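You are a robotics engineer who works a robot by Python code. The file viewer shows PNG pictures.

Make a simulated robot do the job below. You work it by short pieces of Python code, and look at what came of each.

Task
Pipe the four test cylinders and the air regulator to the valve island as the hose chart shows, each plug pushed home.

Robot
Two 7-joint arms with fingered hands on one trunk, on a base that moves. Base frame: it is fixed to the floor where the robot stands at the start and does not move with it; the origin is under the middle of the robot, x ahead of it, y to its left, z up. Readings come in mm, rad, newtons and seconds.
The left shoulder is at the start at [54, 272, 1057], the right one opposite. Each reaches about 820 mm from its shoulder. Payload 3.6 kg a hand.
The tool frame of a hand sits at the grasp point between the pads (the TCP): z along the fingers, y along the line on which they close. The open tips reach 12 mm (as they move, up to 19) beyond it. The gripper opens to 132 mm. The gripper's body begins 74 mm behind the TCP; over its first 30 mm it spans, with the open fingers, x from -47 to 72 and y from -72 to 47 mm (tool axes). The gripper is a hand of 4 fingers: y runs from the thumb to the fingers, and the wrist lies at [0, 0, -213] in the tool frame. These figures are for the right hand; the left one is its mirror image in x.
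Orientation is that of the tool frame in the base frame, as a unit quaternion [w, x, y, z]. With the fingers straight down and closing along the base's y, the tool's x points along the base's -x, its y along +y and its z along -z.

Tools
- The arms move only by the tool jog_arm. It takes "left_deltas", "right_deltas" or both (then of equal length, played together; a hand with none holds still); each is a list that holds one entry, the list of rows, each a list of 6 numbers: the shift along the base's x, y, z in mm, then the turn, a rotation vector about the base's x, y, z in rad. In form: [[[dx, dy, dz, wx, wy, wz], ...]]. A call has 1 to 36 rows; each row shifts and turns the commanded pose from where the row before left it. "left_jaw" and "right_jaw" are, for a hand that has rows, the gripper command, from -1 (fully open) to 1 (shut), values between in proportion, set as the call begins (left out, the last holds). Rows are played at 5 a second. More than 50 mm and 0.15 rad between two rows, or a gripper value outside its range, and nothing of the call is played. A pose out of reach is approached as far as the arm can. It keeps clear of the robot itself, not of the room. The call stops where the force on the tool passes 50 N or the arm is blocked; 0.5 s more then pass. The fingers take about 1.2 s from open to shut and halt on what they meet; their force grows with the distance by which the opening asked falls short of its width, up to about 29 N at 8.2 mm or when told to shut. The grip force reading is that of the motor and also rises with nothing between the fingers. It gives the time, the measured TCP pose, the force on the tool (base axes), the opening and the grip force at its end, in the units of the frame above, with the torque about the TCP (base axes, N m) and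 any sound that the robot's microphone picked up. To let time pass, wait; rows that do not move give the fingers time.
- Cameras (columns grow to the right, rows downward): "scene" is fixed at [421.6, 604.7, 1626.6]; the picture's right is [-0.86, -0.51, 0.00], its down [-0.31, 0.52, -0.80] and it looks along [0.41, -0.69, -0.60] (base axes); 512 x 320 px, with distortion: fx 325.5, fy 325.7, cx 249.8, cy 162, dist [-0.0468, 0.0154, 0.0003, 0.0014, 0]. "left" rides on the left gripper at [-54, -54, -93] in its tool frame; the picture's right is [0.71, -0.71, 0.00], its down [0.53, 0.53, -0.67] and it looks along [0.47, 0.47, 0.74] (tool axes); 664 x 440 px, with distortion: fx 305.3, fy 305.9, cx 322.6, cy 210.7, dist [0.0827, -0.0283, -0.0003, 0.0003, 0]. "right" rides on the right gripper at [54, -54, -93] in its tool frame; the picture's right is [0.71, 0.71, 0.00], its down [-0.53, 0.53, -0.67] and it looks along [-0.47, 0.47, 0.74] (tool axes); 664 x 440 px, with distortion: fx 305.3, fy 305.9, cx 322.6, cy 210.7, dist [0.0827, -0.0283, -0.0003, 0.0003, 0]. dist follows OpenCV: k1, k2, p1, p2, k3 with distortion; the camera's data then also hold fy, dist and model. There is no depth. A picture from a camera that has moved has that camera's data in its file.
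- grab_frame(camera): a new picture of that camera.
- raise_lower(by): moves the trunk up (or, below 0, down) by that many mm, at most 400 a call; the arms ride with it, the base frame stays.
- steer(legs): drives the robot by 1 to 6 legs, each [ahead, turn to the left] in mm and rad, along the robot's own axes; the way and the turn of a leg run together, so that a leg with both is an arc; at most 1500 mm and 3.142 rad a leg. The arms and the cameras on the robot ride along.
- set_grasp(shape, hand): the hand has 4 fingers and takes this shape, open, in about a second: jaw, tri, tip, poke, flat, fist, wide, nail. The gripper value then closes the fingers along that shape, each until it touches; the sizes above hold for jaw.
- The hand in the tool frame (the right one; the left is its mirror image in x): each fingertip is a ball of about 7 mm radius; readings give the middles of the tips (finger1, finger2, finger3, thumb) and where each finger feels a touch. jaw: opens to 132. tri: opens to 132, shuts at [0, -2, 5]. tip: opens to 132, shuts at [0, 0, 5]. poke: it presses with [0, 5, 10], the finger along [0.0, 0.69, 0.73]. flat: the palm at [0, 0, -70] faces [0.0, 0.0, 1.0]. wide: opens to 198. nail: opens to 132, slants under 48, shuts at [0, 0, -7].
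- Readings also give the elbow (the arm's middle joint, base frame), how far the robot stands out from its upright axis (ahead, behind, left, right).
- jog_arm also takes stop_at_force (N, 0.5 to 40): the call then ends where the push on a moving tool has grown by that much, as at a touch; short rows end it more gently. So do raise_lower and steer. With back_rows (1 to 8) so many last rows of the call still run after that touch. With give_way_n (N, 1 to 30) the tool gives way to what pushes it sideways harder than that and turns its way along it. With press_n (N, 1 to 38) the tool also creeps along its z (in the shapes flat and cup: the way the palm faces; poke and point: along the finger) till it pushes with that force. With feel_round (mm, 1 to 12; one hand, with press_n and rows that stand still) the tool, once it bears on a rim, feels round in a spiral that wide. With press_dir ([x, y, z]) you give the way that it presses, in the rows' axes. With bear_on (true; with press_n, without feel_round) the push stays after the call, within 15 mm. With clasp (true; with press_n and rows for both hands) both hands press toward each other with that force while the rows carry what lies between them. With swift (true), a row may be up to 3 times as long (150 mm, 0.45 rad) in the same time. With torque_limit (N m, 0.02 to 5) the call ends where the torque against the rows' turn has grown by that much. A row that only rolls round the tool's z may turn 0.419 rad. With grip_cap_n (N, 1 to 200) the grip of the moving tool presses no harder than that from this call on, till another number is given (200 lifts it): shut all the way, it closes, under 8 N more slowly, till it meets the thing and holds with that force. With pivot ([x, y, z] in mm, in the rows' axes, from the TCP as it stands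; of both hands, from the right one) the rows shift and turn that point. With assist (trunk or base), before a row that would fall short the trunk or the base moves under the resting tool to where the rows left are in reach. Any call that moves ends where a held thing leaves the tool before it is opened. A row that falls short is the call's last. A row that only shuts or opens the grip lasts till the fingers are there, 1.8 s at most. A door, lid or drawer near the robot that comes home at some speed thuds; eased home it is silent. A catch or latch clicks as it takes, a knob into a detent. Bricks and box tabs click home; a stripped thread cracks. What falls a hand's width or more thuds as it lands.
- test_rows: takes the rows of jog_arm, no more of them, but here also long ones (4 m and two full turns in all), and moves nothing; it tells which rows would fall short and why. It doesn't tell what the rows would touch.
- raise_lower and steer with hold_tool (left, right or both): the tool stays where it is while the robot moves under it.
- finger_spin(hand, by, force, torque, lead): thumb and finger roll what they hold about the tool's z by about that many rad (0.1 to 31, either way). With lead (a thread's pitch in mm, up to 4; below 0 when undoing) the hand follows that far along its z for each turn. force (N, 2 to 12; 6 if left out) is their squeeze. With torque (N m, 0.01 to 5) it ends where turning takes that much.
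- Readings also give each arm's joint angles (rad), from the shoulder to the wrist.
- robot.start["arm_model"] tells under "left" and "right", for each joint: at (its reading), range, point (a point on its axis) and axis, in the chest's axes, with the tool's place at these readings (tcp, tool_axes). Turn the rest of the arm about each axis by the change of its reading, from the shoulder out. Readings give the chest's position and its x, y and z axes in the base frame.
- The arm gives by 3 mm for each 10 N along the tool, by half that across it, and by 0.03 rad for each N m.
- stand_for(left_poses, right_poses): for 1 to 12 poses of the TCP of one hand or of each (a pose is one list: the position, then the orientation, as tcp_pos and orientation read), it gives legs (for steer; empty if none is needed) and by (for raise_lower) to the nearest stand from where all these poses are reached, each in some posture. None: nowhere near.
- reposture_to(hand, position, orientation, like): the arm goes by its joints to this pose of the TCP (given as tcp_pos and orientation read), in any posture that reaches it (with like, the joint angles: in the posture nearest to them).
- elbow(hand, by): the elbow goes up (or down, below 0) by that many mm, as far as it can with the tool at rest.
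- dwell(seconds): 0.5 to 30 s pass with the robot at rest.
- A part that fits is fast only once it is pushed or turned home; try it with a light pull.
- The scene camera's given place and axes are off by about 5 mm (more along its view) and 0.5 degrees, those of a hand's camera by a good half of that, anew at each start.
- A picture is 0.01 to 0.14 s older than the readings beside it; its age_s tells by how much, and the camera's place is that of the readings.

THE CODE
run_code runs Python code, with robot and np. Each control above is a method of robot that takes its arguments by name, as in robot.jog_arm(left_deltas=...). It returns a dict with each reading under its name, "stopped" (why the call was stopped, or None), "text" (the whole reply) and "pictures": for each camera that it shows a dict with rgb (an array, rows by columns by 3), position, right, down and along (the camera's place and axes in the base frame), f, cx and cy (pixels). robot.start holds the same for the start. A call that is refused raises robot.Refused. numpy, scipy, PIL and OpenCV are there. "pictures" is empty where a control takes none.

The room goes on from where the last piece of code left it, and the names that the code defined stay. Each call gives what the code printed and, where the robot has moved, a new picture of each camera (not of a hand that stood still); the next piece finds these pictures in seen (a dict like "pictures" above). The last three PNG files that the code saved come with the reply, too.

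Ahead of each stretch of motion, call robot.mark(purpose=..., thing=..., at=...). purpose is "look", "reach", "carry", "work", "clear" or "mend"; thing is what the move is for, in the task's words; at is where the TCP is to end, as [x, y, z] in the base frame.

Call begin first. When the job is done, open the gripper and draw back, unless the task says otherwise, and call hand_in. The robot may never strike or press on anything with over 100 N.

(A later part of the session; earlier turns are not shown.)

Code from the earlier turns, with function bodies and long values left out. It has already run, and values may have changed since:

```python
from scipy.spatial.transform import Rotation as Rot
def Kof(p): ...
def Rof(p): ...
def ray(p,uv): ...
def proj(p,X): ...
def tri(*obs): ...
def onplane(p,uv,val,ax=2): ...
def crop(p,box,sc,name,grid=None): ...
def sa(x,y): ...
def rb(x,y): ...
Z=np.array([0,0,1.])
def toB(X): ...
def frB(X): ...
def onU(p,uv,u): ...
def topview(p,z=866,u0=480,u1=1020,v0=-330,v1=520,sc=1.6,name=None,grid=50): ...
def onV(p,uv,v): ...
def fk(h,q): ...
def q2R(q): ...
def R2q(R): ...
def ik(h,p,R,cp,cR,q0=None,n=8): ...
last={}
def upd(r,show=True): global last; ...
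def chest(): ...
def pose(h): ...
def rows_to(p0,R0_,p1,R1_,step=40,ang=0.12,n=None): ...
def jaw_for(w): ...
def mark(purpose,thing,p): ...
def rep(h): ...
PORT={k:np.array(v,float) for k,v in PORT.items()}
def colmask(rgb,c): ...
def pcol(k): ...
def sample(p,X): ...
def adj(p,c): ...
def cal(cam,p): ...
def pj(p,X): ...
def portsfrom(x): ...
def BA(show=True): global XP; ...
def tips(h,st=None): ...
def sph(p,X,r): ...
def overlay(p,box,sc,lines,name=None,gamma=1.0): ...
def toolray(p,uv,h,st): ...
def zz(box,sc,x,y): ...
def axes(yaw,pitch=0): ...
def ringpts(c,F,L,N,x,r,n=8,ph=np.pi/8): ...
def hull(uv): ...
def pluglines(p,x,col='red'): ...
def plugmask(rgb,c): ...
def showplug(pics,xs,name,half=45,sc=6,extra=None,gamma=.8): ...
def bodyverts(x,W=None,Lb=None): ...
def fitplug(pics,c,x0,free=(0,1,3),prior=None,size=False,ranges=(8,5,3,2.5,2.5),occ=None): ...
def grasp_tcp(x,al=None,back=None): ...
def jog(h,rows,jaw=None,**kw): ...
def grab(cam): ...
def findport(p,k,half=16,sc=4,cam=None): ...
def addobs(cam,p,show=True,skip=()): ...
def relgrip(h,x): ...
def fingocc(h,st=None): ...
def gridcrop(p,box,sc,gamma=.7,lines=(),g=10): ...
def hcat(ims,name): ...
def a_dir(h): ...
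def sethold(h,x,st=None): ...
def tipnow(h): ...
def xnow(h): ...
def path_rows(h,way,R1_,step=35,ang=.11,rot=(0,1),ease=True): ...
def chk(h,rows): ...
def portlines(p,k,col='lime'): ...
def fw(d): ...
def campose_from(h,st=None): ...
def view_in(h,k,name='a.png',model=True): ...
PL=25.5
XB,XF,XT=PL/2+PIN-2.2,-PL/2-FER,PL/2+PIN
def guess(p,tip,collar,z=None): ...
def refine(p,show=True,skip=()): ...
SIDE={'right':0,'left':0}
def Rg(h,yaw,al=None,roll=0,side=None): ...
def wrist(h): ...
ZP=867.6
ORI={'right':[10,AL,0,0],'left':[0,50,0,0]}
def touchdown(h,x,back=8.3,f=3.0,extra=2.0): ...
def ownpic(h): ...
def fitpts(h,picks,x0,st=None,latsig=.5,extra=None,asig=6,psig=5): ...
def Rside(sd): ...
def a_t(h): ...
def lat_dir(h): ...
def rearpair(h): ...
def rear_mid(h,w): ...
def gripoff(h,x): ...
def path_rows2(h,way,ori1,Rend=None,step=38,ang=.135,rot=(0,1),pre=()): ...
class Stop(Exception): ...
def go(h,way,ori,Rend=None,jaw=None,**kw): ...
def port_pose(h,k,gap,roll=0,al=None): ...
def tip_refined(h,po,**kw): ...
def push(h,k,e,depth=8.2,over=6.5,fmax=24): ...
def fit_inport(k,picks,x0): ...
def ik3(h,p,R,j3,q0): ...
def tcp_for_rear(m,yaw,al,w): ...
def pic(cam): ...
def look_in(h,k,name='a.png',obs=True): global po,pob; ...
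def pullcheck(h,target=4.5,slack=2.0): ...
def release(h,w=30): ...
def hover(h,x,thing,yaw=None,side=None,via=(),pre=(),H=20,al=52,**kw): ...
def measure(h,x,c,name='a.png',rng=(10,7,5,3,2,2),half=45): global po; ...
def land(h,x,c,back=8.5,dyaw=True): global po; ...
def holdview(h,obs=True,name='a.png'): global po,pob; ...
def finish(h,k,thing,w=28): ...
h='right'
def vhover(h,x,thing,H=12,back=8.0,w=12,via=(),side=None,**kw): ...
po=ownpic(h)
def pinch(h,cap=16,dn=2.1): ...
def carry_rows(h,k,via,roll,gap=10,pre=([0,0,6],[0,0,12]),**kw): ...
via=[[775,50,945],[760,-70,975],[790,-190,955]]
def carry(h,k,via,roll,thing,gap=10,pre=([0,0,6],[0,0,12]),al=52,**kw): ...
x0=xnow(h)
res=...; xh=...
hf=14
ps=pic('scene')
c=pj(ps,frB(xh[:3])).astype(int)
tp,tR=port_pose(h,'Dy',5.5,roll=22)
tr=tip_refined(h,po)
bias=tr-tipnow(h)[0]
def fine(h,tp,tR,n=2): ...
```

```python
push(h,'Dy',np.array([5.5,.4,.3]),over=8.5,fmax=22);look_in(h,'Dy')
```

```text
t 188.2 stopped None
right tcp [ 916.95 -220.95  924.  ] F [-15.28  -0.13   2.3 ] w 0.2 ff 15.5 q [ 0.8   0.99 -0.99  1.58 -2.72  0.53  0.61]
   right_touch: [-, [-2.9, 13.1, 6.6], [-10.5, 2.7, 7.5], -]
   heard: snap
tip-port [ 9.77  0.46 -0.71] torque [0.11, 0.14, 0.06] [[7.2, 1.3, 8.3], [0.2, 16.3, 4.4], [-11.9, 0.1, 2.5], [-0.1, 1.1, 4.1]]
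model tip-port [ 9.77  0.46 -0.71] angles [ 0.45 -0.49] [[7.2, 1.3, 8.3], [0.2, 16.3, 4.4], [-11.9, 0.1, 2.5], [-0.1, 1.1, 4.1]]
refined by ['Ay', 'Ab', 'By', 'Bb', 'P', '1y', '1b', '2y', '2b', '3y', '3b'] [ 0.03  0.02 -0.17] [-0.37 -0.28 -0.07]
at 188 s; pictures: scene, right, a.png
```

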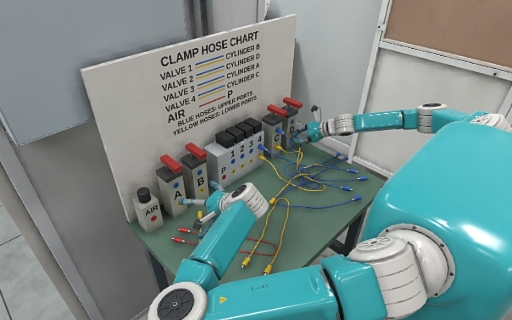

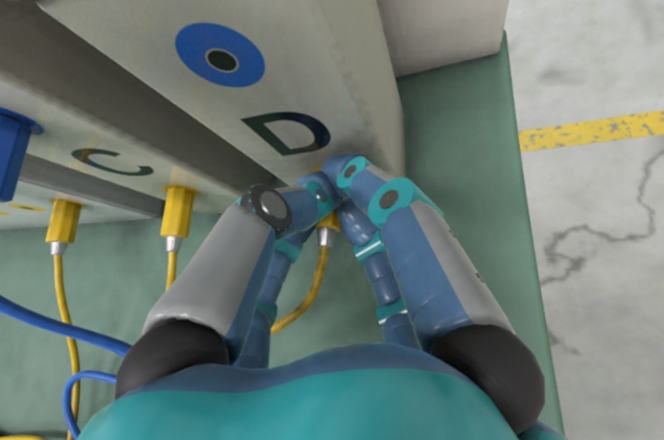

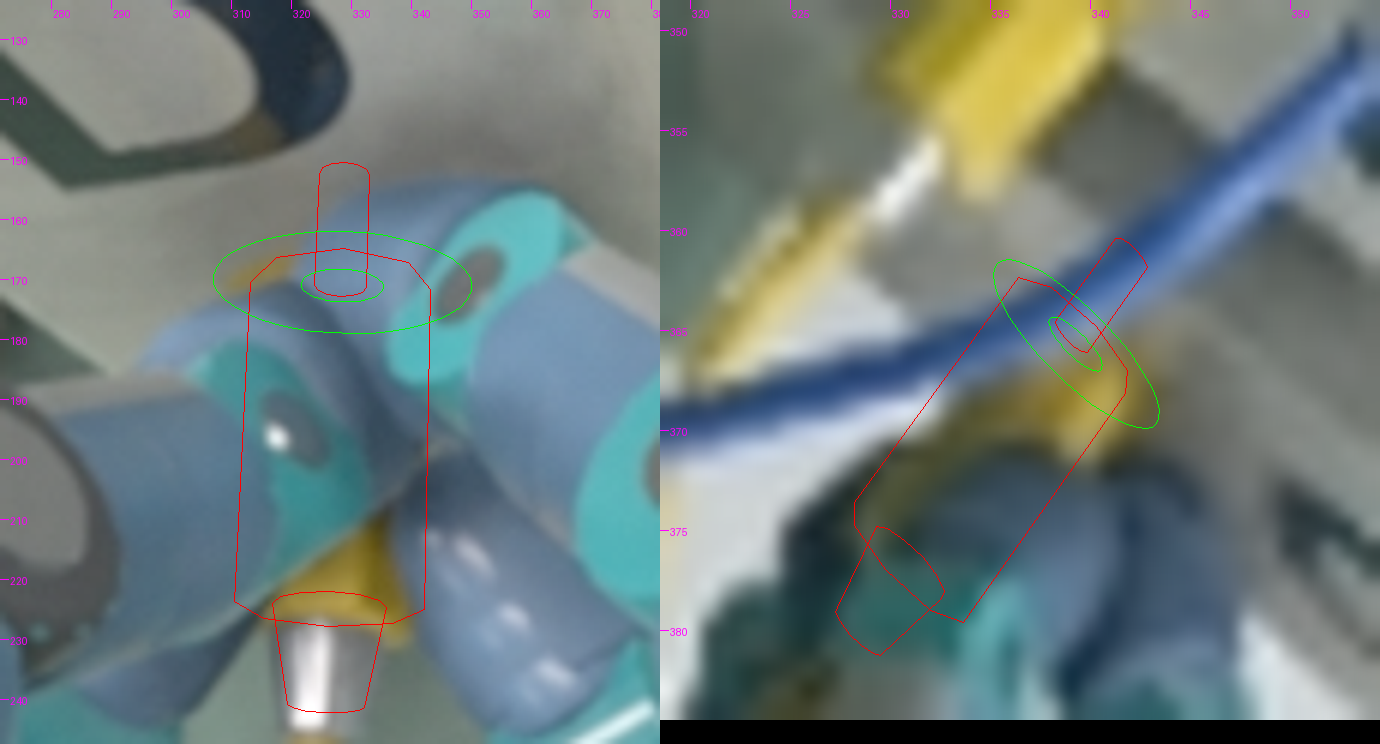

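```python
finish(h,'Dy','yellow hose plug in cylinder D')
ps=pic('scene');topview(ps,z=866,u0=530,u1=950,v0=-330,v1=480,sc=1.9,name='a.png')
gridcrop(ps,(230,125,380,225),10).save('b.png')
pl=pic('left');gridcrop(pl,(150,300,400,440),6).save('c.png')
```

```text
t 189.5 stopped None
right tcp [ 915.17 -222.46  925.3 ] F [7.   2.48 0.4 ] w 0.2 ff 16.0 q [ 0.78  0.99 -0.96  1.61 -2.75  0.54  0.62]
   right_touch: [-, [-2.9, 13.7, 8.0], [-10.2, 3.6, 8.2], -]
PULL 6.996903311085019 moved [-1.77 -1.51  1.3 ]
t 191.4 stopped None
right tcp [ 913.15 -220.31  924.4 ] F [-1.37  0.46 -0.1 ] w 27.6 ff 0.2 q [ 0.78  0.99 -0.97  1.61 -2.75  0.54  0.62]
   right_touch: [-, -, -, [4.6, -22.3, 12.9]]
at 191 s; pictures: scene, right, a.png, b.png, c.png
```

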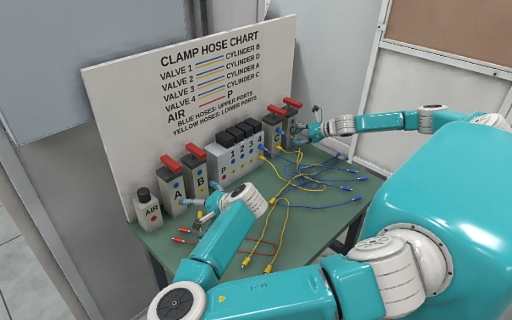

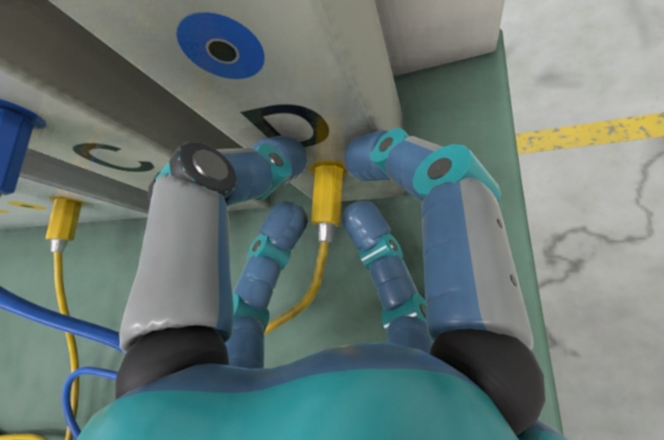

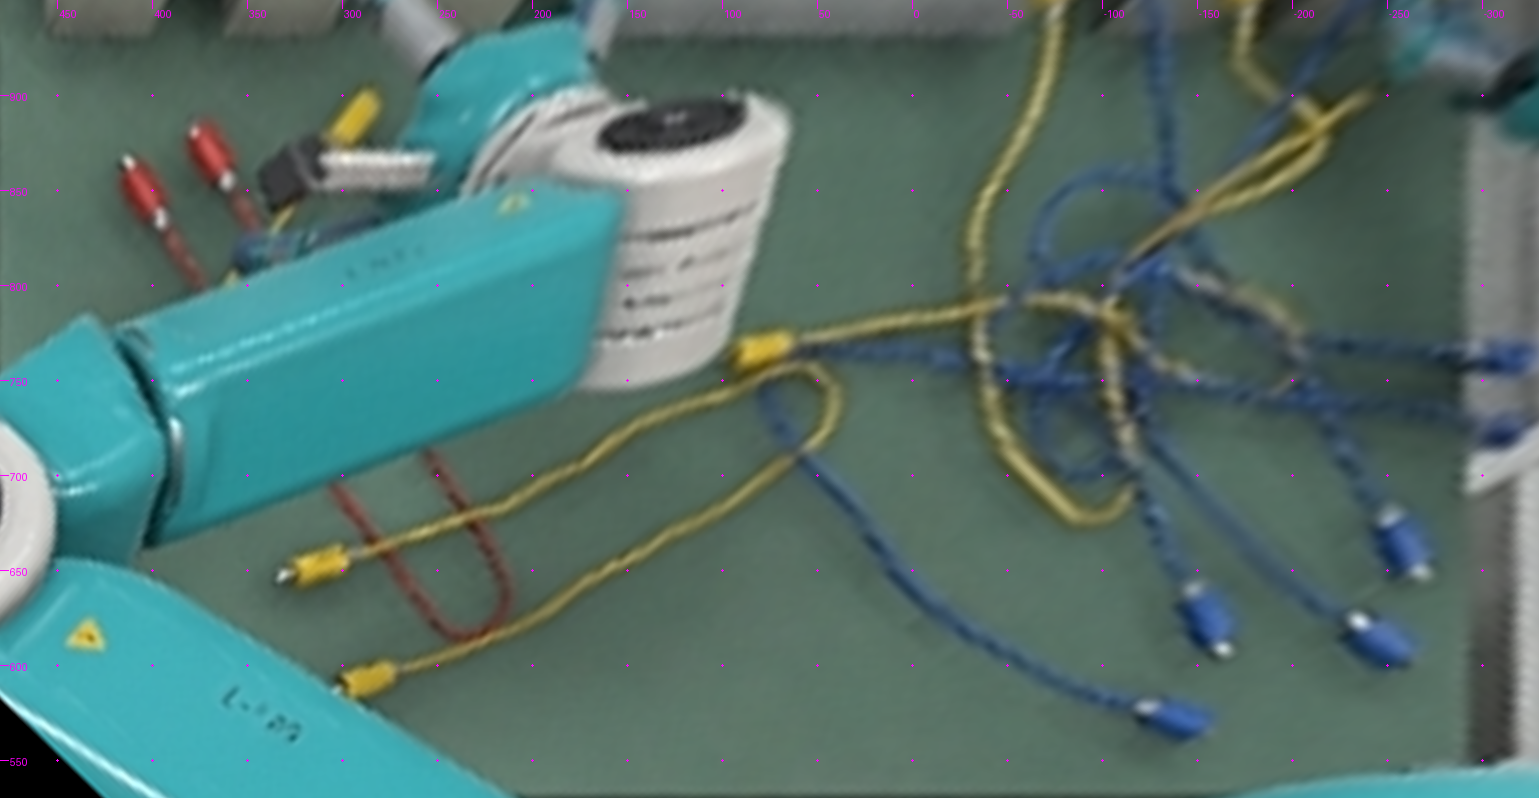

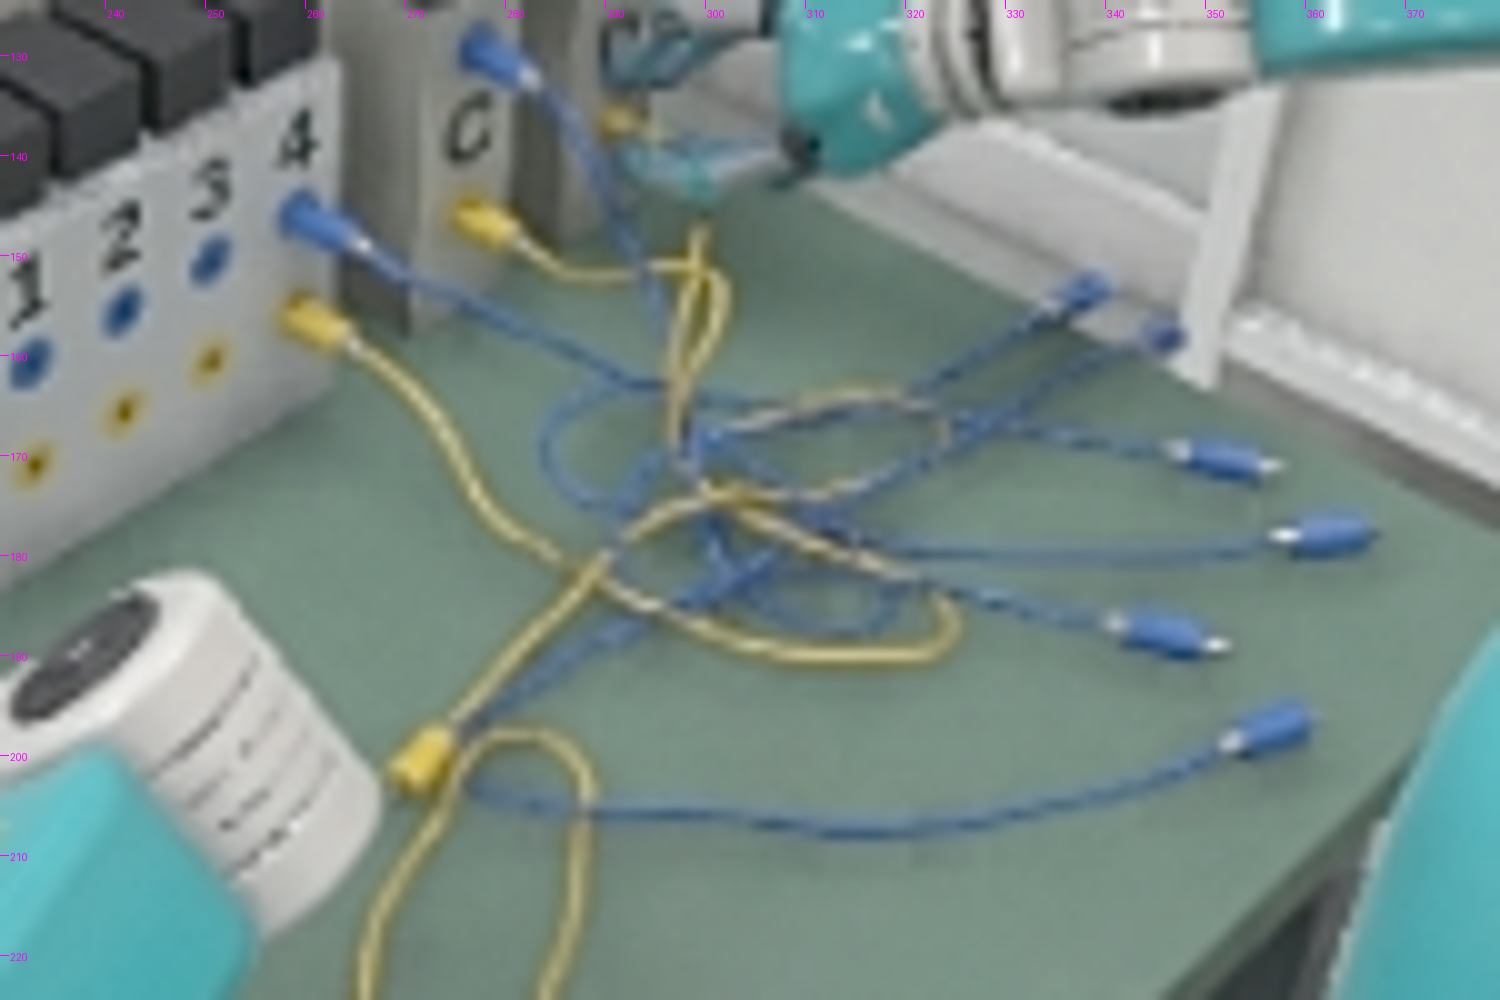

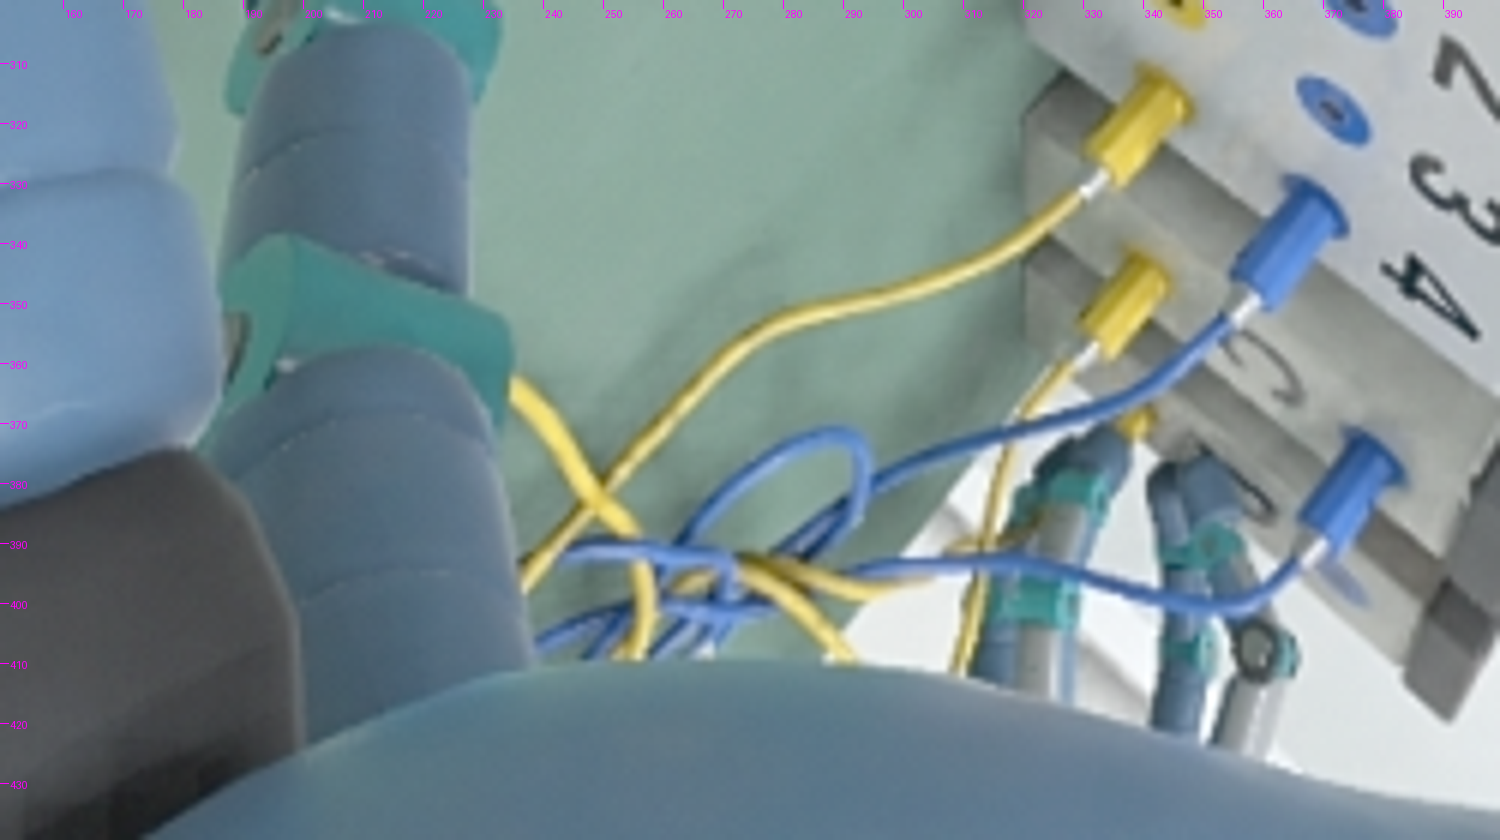

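```python
x=fitplug([ps],'y',[765,78,ZP,103,0],ranges=(3,2,2))[0];print(x)
x=np.array([765,78,ZP,102,0.])
p,R=pose(h);zt=R[:,2]
hover(h,x,'other end of the yellow hose (for valve 2)',pre=[-8*zt+[0,0,3],-18*zt+[0,0,6]],via=[[820,-205,985],[765,-80,1000],[765,30,965]],H=45,rot=(.1,.95))
x=measure(h,x,'y',half=55)
```

```text
[763.34  83.22 867.6  104.08   0.  ]
20 rows
t 195.9 stopped None
right tcp [764.36  72.89 928.4 ] F [ 0.24  0.27 -0.5 ] w 30.6 ff 0.0 q [ 1.16  0.56 -1.22  1.26 -1.    0.94 -2.02]
err [-1.48 -1.14  0.74] [-0.18 -0.05 -0.16]
plug (array([764.05,  81.12, 867.6 , 102.36,   0.  ]), 56, 0.5) offset [-12.52   1.5   47.1 ] hand yaw 102.0
at 196 s; pictures: scene, right, a.png
```

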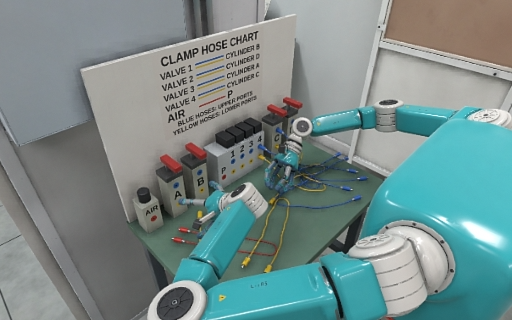

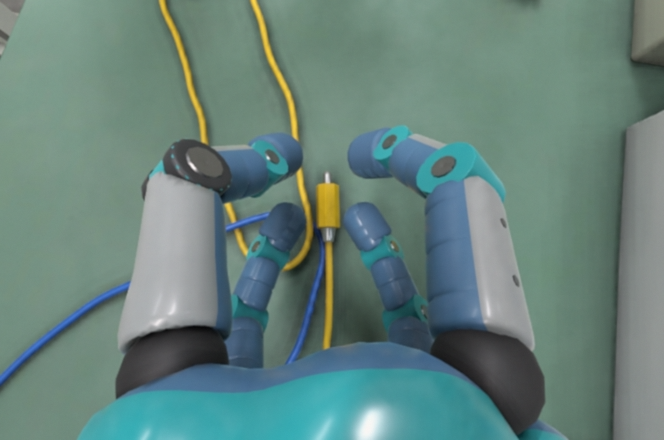

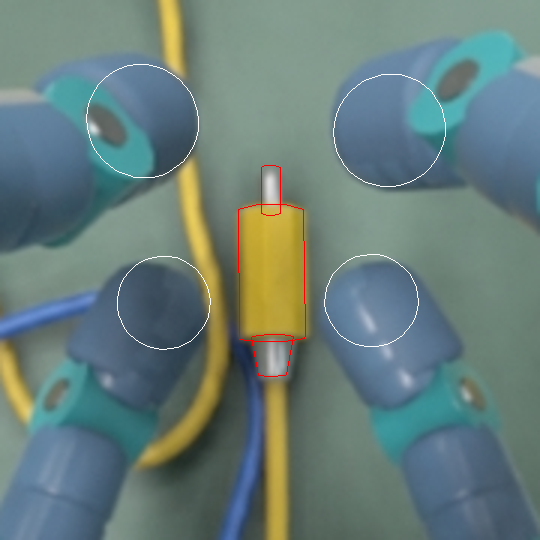

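```python
def vslide(h,x,d,thing,back=7.0):
    F,L,N=axes(x[3]);m=np.array([x[0],x[1],ZP+9.9])-back*F;g=tcp_for_rear(m,ORI[h][0],52,12);mark('reach',thing,g)
    dd=g+[0,0,4]-pose(h)[0];n=max(3,int(np.ceil(abs(dd[2])/9)))
    rows=[fw([dd[0]/(n-1)*(i<n-1),dd[1]/(n-1)*(i<n-1),dd[2]/n]) for i in range(n)]
    jog(h,rows,jaw=jaw_for(12))
    r=jog(h,[fw([0,0,-1.6])]*2+[fw([0,0,-1.2])]*3,stop_at_force=2.2);relgrip(h,x)
    return r
r=vslide(h,x,None,'other end of the yellow hose (for valve 2)')
```

```text
t 197.4 stopped None
right tcp [765.16  76.11 892.4 ] F [-0.63  0.04 -0.1 ] w 13.1 ff 0.1 q [ 1.11  0.51 -1.22  1.17 -1.01  0.93 -2.09]
t 199.1 stopped stopped in row 5 (right hand): the force on the tool changed by as much as was asked; the commanded pose now lies on the row's line, as far along as the tool got
right tcp [765.03  75.04 888.6 ] F [ 0.75 -0.11  2.8 ] w 11.8 ff 0.1 q [ 1.1   0.5  -1.22  1.16 -1.01  0.93 -2.1 ]
   right_touch: [-, [-4.3, 10.9, 13.3], [-11.8, 3.9, 12.7], -]
tips rel plug (along,left,up)
 [[ 3.29 -8.1  25.39]
 [-7.65 -9.12 11.14]
 [-6.95  9.96  9.3 ]
 [ 2.73  9.3  24.89]]
at 199 s; pictures: scene, right
```

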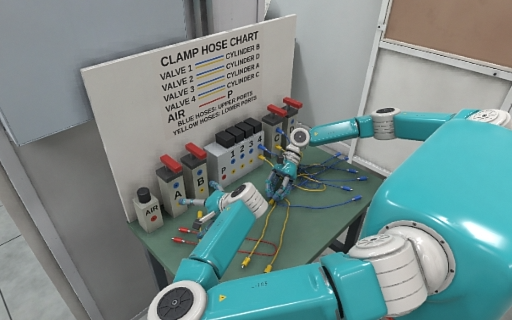

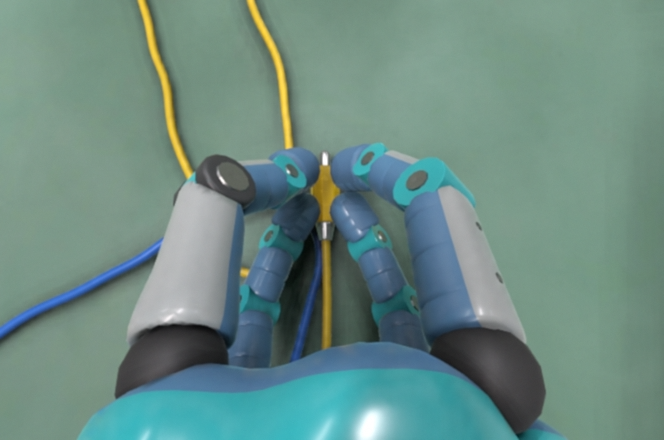

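```python
F,L,N=axes(x[3]);mark('work','yellow hose plug, slide it clear of other hoses',pose(h)[0]-20*L)
w=np.radians(-7)
r=jog(h,[np.r_[frB(-20*L*k-1.5*F*k),0,0,w*k] for k in(.25,.4,.35)]);ORI[h][0]-=7
x[:3]+=-20*L-1.5*F;x[3]-=7
mark('reach','other end of the yellow hose (for valve 2)',grasp_tcp(x))
r=jog(h,[fw([0,0,-.4])]*3,jaw=jaw_for(30))
x=measure(h,x,'y',rng=(6,4,3,2,2));relgrip(h,x)
```

```text
t 200.2 stopped None
right tcp [785.12  78.11 887.8 ] F [-0.86  0.5   3.  ] w 12.4 ff 0.1 q [ 1.1   0.5  -1.23  1.16 -1.03  0.83 -2.02]
   right_touch: [-, [-4.0, 11.7, 13.3], [-9.6, 4.0, 11.7], -]
t 201.7 stopped None
right tcp [785.78  79.11 885.9 ] F [0.02 0.32 0.6 ] w 29.7 ff 0.0 q [ 1.1   0.5  -1.22  1.15 -1.03  0.84 -2.02]
plug (array([783.99,  83.26, 867.6 ,  93.86,   0.  ]), 60, 0.45) offset [-8.56 -1.62  4.56] hand yaw 95.0
tips rel plug (along,left,up)
 [[  8.86 -15.74  27.26]
 [ -9.12 -17.05   2.48]
 [ -9.47  13.21   2.42]
 [  8.92  14.47  28.22]]
at 202 s; pictures: scene, right, a.png
```

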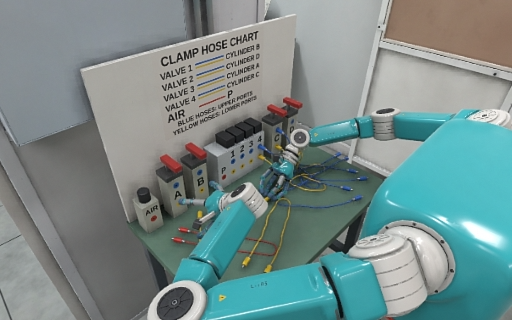

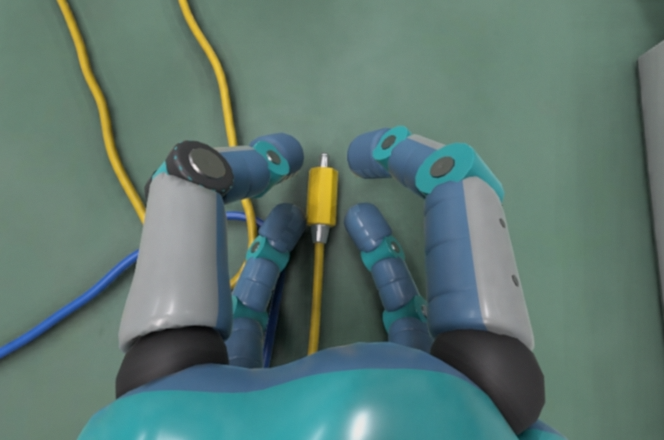

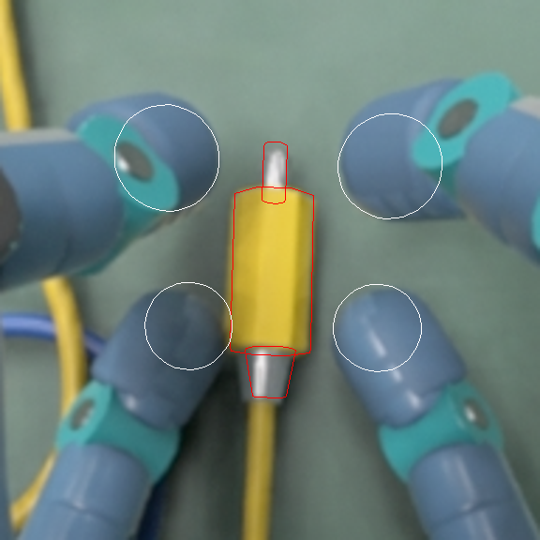

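```python
def land2(h,x,back=8.5,hgt=.5,dyaw=True):
    o,m,M=gripoff(h,x);d=M@np.array([-back-o[0],-o[1],0]);dz=m[2]-hgt
    p,R=pose(h);Lh=R@lat_dir(h);yh=np.degrees(np.arctan2(-Lh[0],Lh[1]));dy=((x[3]-yh+180)%360-180) if dyaw else 0.
    if abs(dy)<1.5:dy=0.
    d=d+np.radians(dy)*np.cross(Z,p-rear_mid(h,last[h+'_grip_width']))
    last_=min(2.,dz/2);n=max(1,int(np.ceil((dz-last_)/8)),int(np.ceil(abs(dy)/5)));k=max(1,n-1)
    rows=[np.r_[frB(d/k*(i<k)+[0,0,-(dz-last_)/n]),0,0,np.radians(dy)/k*(i<k)] for i in range(n)]+[fw([0,0,-last_]),np.zeros(6)]
    jog(h,rows);ORI[h][0]+=dy
    o,m,M=gripoff(h,x);print('offset',o,'height',m[2]);return o,m
o,m=land2(h,x)
if abs(o[0]+8.5)<1.6 and abs(o[1])<1.7 and m[2]<1.8:
    pinch(h,dn=np.clip(m[2]+1.2,1,2.4));holdview(h,obs=True)
```

```text
t 202.6 stopped None
right tcp [783.17  78.42 884.3 ] F [ 1.1  -0.64  3.4 ] w 29.4 ff 0.2 q [ 1.09  0.5  -1.23  1.16 -1.04  0.83 -2.02]
offset [-9.12  1.08  2.97] height 1.5174781077050736
t 205.4 stopped None
right tcp [783.5   79.12 881.7 ] F [ 0.93 -0.79  2.6 ] w 1.7 ff 16.4 q [ 1.09  0.5  -1.23  1.16 -1.04  0.83 -2.03]
   right_touch: [-, [-2.5, 16.1, 6.2], [-5.6, 2.2, 9.0], -]
[[5.1, -0.1, 5.2], [-0.3, 18.7, 4.3], [-7.2, -0.2, 6.2], [0.0, -5.2, 5.2]]
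refined by ['Ay', 'Ab', 'By', 'Bb', 'P', '1y', '1b', '2y', '2b', '3y', '3b'] [ 0.09 -0.05 -0.06] [-0.34 -0.46  0.28]
at 205 s; pictures: scene, right, a.png
```

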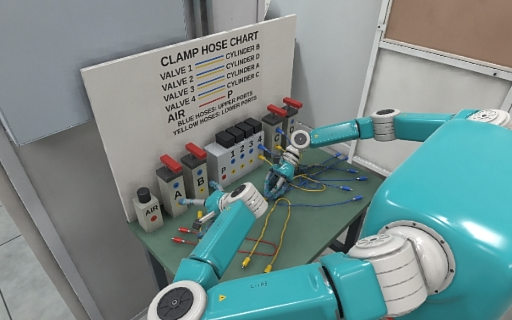

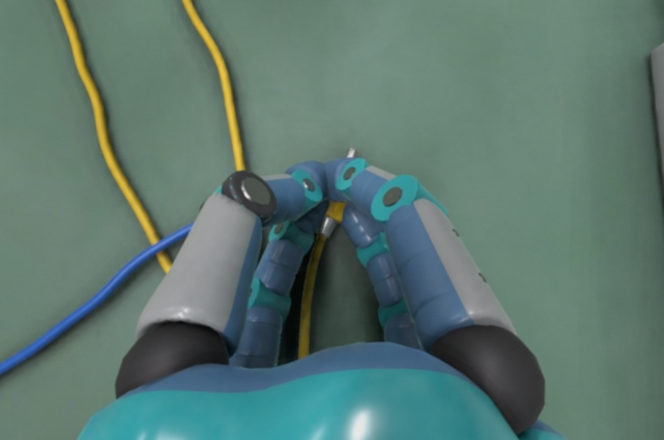

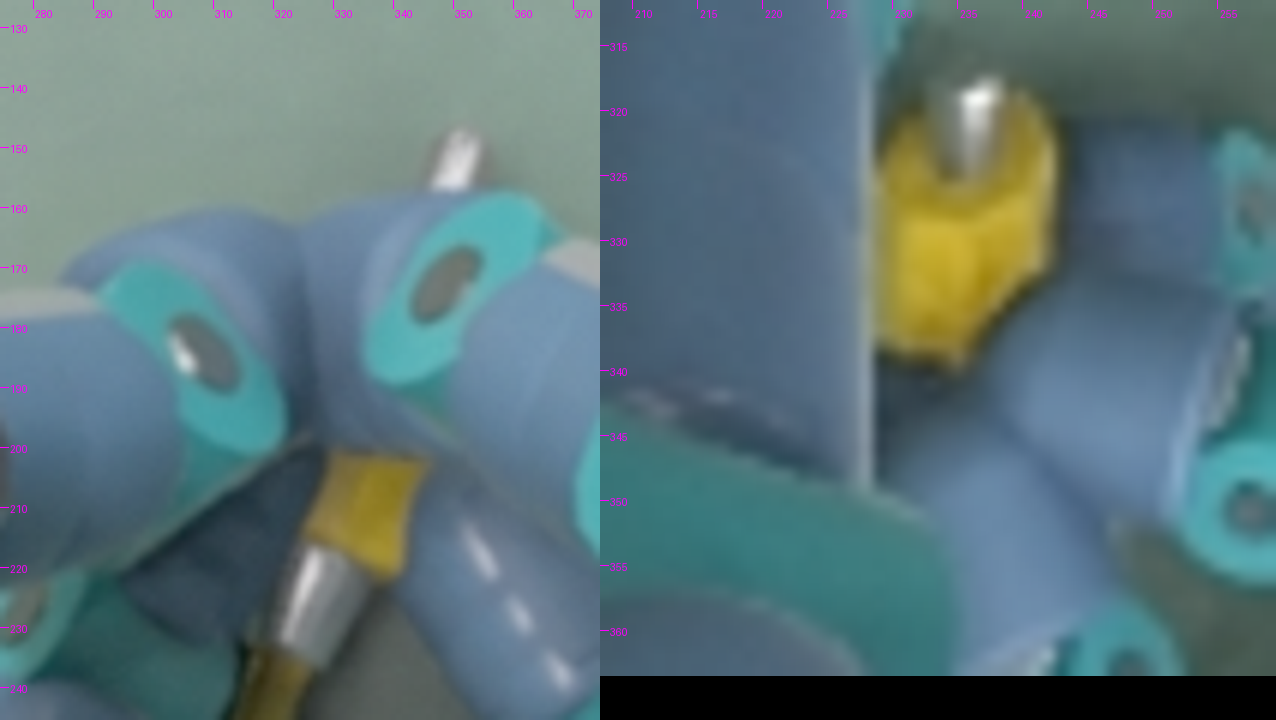

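```python
F,L,N=axes(x[3]);mark('mend','yellow hose plug, pinch anew',pose(h)[0]-2.5*L)
r=jog(h,[fw([0,0,.9]-.8*L)]*2+[fw(-.8*L)],jaw=jaw_for(30))
x=measure(h,x,'y',rng=(10,6,4,3,2,2));relgrip(h,x)
```

```text
t 206.5 stopped None
right tcp [787.02  80.27 883.9 ] F [0.45 1.05 4.1 ] w 31.3 ff 0.1 q [ 1.1   0.49 -1.22  1.14 -1.03  0.84 -2.03]
plug (array([786.42,  83.2 , 867.6 ,  91.37,   0.  ]), 52, 0.71) offset [-7.24 -0.82  2.56] hand yaw 95.0
tips rel plug (along,left,up)
 [[ 10.83 -15.    26.02]
 [ -6.81 -15.88   1.51]
 [-10.25  14.24   2.55]
 [  9.69  15.67  25.8 ]]
at 207 s; pictures: scene, right, a.png
```

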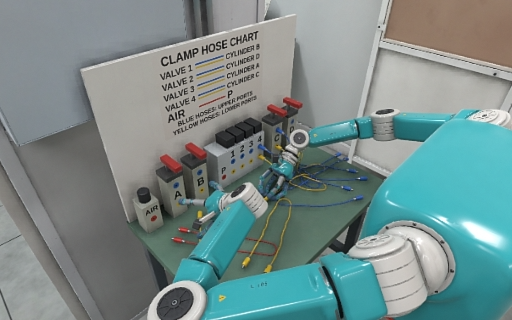

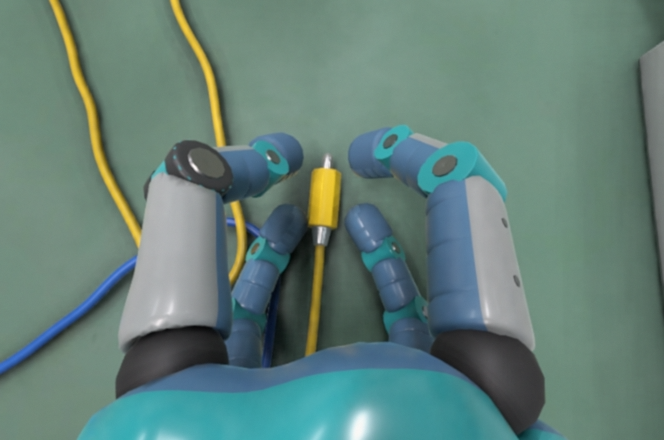

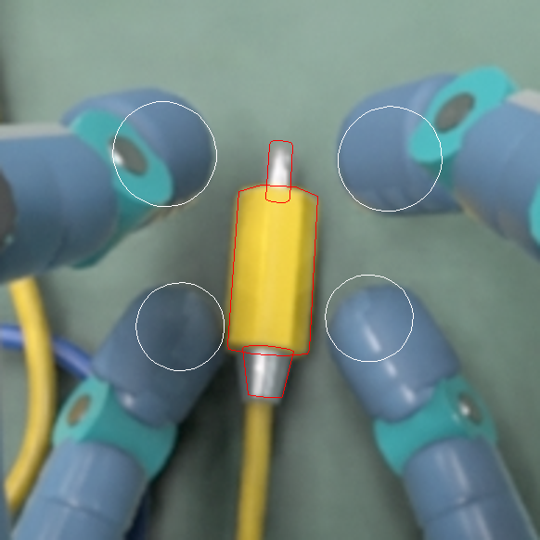

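```python
pinch(h,dn=1.6);holdview(h,obs=True)
```

```text
t 210.8 stopped None
right tcp [785.56  79.15 883.3 ] F [-0.54 -1.08  0.1 ] w 0.1 ff 16.2 q [ 1.09  0.49 -1.22  1.14 -1.03  0.84 -2.03]
   right_touch: [-, [-3.5, 13.7, 7.0], [-11.6, 4.0, 7.2], -]
[[7.3, -0.2, 8.3], [-0.6, 14.9, 5.3], [-14.3, 0.4, 4.6], [-0.3, -0.5, 5.4]]
refined by ['Ay', 'Ab', 'By', 'Bb', 'P', '1y', '1b', '2y', '2b', '3y', '3b'] [ 0.09 -0.05 -0.06] [-0.38 -0.42  0.27]
at 211 s; pictures: scene, right, a.png
```

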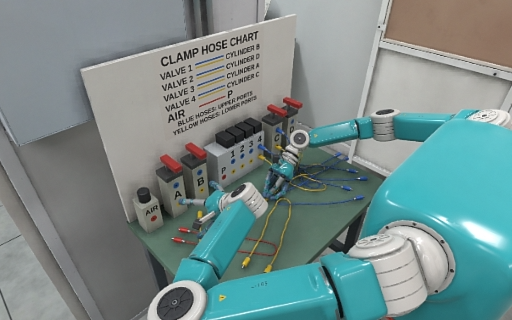

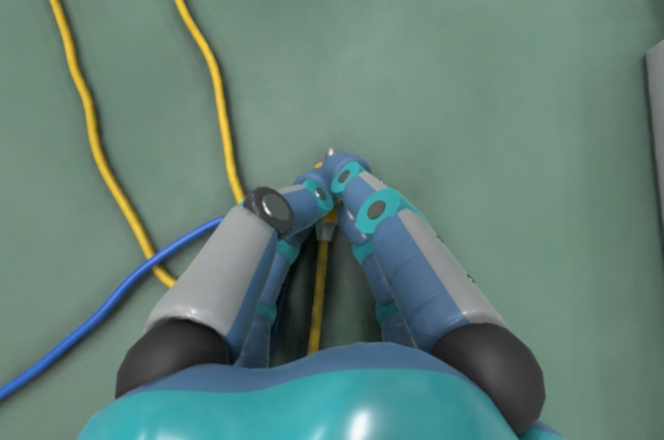

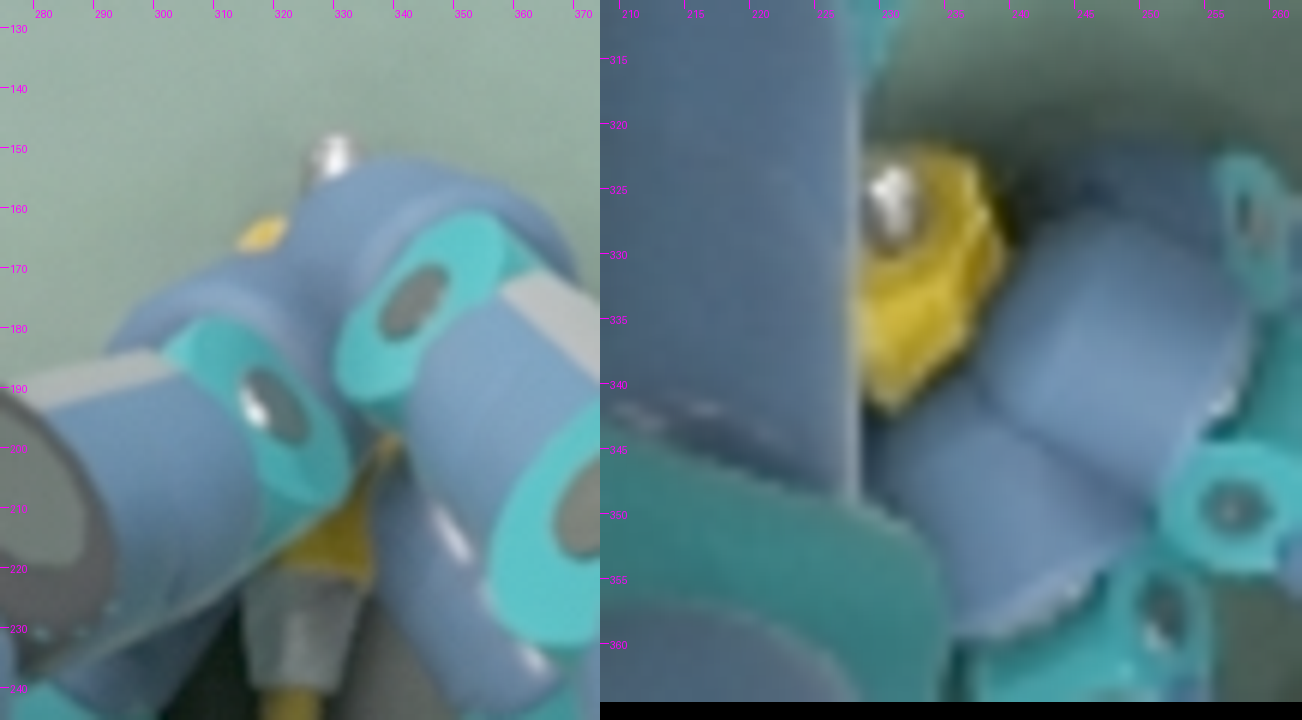

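```python
r=jog(h,[np.zeros(6)]+[fw([0,0,-.8])]*3,jaw=1,grip_cap_n=2);print(last[h+'_fingertips'])
r=jog(h,[np.zeros(6)]*3,jaw=1,grip_cap_n=16);print(last[h+'_fingertips']);holdview(h)
```

```text
t 212.1 stopped None
right tcp [785.75  79.21 883.1 ] F [-1.08 -0.6   6.2 ] w 0.1 ff 2.0 q [ 1.09  0.49 -1.22  1.13 -1.03  0.84 -2.04]
   right_touch: [-, [-4.5, 13.2, 5.3], [-12.5, 4.1, 6.9], -]
[[7.8, 0.3, 9.6], [0.3, 15.8, 5.3], [-14.0, 0.0, 5.0], [0.1, -0.6, 6.2]]
t 212.8 stopped None
right tcp [785.66  79.18 882.9 ] F [-1.32 -0.87  4.4 ] w 0.1 ff 15.8 q [ 1.09  0.49 -1.22  1.13 -1.03  0.84 -2.04]
   right_touch: [-, [-2.8, 14.4, 8.7], [-12.2, 4.5, 9.2], -]
[[6.9, 0.2, 9.8], [0.3, 15.8, 5.3], [-13.2, 0.6, 3.5], [-0.4, -1.0, 5.6]]
refined by ['Ay', 'Ab', 'By', 'Bb', 'P', '1y', '1b', '2y', '2b', '3y', '3b'] [ 0.08 -0.06 -0.06] [-0.39 -0.44  0.29]
at 213 s; pictures: scene, a.png
```

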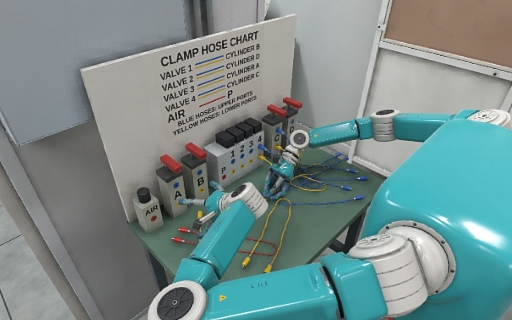

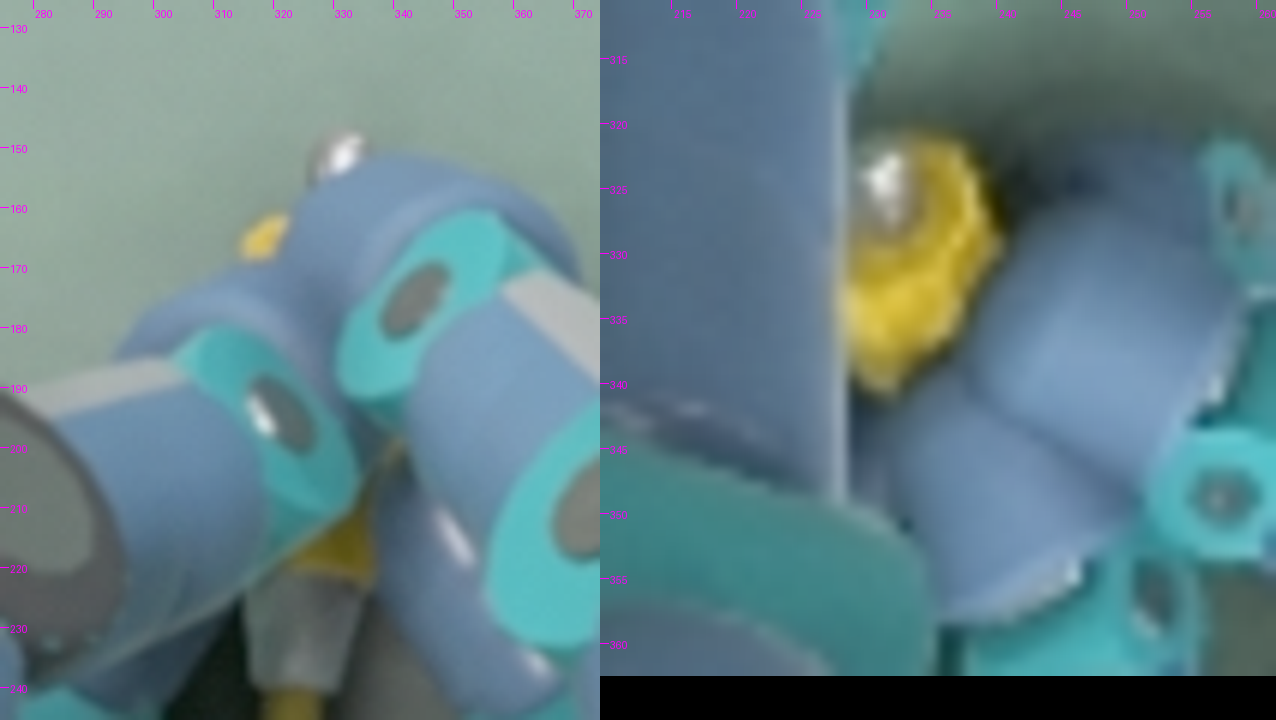

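```python
F,L,N=axes(x[3]);mark('mend','yellow hose plug, pinch anew',pose(h)[0]-1.5*F)
w=np.radians(-3)
r=jog(h,[np.r_[frB([0,0,1.4]-.6*F),0,0,w/2]]*2+[np.zeros(6)]*2,jaw=jaw_for(30));ORI[h][0]-=3
x=measure(h,x,'y',rng=(6,4,3,2,2));relgrip(h,x)
```

```text
t 214.1 stopped None
right tcp [787.75  78.7  883.8 ] F [2.07 1.17 4.8 ] w 29.8 ff 0.1 q [ 1.09  0.52 -1.24  1.2  -1.06  0.77 -1.96]
plug (array([787.76,  82.54, 867.6 ,  90.92,   0.  ]), 49, 0.39) offset [-8.15 -0.03  2.47] hand yaw 92.0
tips rel plug (along,left,up)
 [[  9.98 -15.33  25.13]
 [ -9.38 -15.76  -0.03]
 [ -9.26  13.46   2.23]
 [  8.92  15.42  25.24]]
at 214 s; pictures: scene, right, a.png
```

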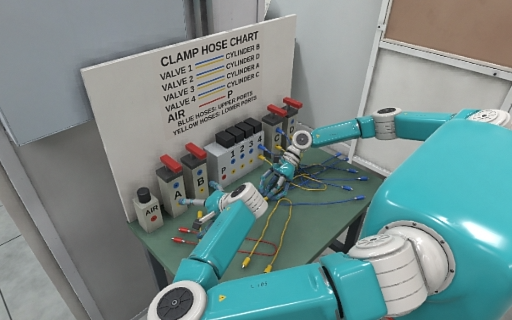

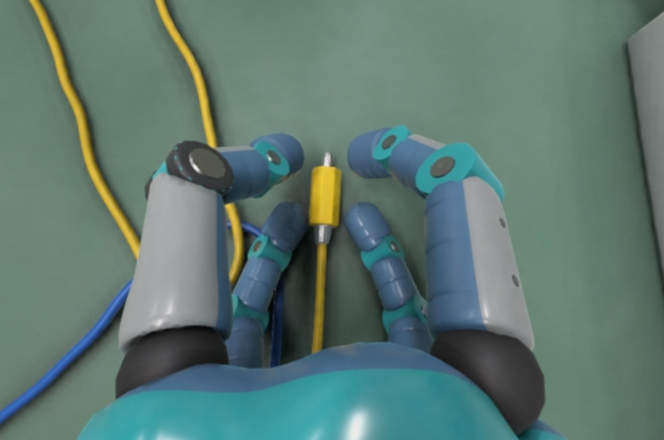

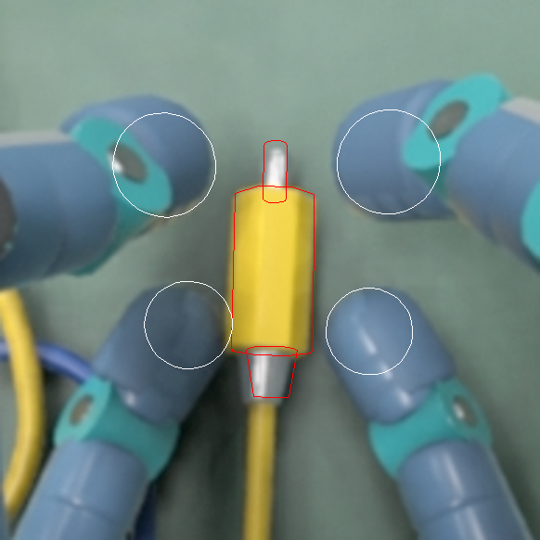

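```python
F,L,N=axes(x[3])
r=jog(h,[fw([0,0,-.7]-.15*L-.2*F)]*3+[np.zeros(6)]*5,jaw=1,grip_cap_n=16);print(last[h+'_fingertips']);holdview(h)
```

```text
t 217.3 stopped None
right tcp [785.56  76.05 881.7 ] F [-1.56 -1.14  3.2 ] w 0.0 ff 15.8 q [ 1.09  0.52 -1.24  1.19 -1.06  0.78 -1.97]
   right_touch: [-, [-3.3, 12.8, 8.5], [-12.2, 4.4, 8.4], -]
[[5.9, -0.3, 10.2], [-0.5, 15.1, 4.1], [-14.1, 0.3, 3.8], [-0.3, -1.9, 4.9]]
refined by ['Ay', 'Ab', 'By', 'Bb', 'P', '1y', '1b', '2y', '2b', '3y', '3b'] [ 0.09 -0.06 -0.06] [-0.38 -0.47  0.3 ]
at 217 s; pictures: scene, right, a.png
```

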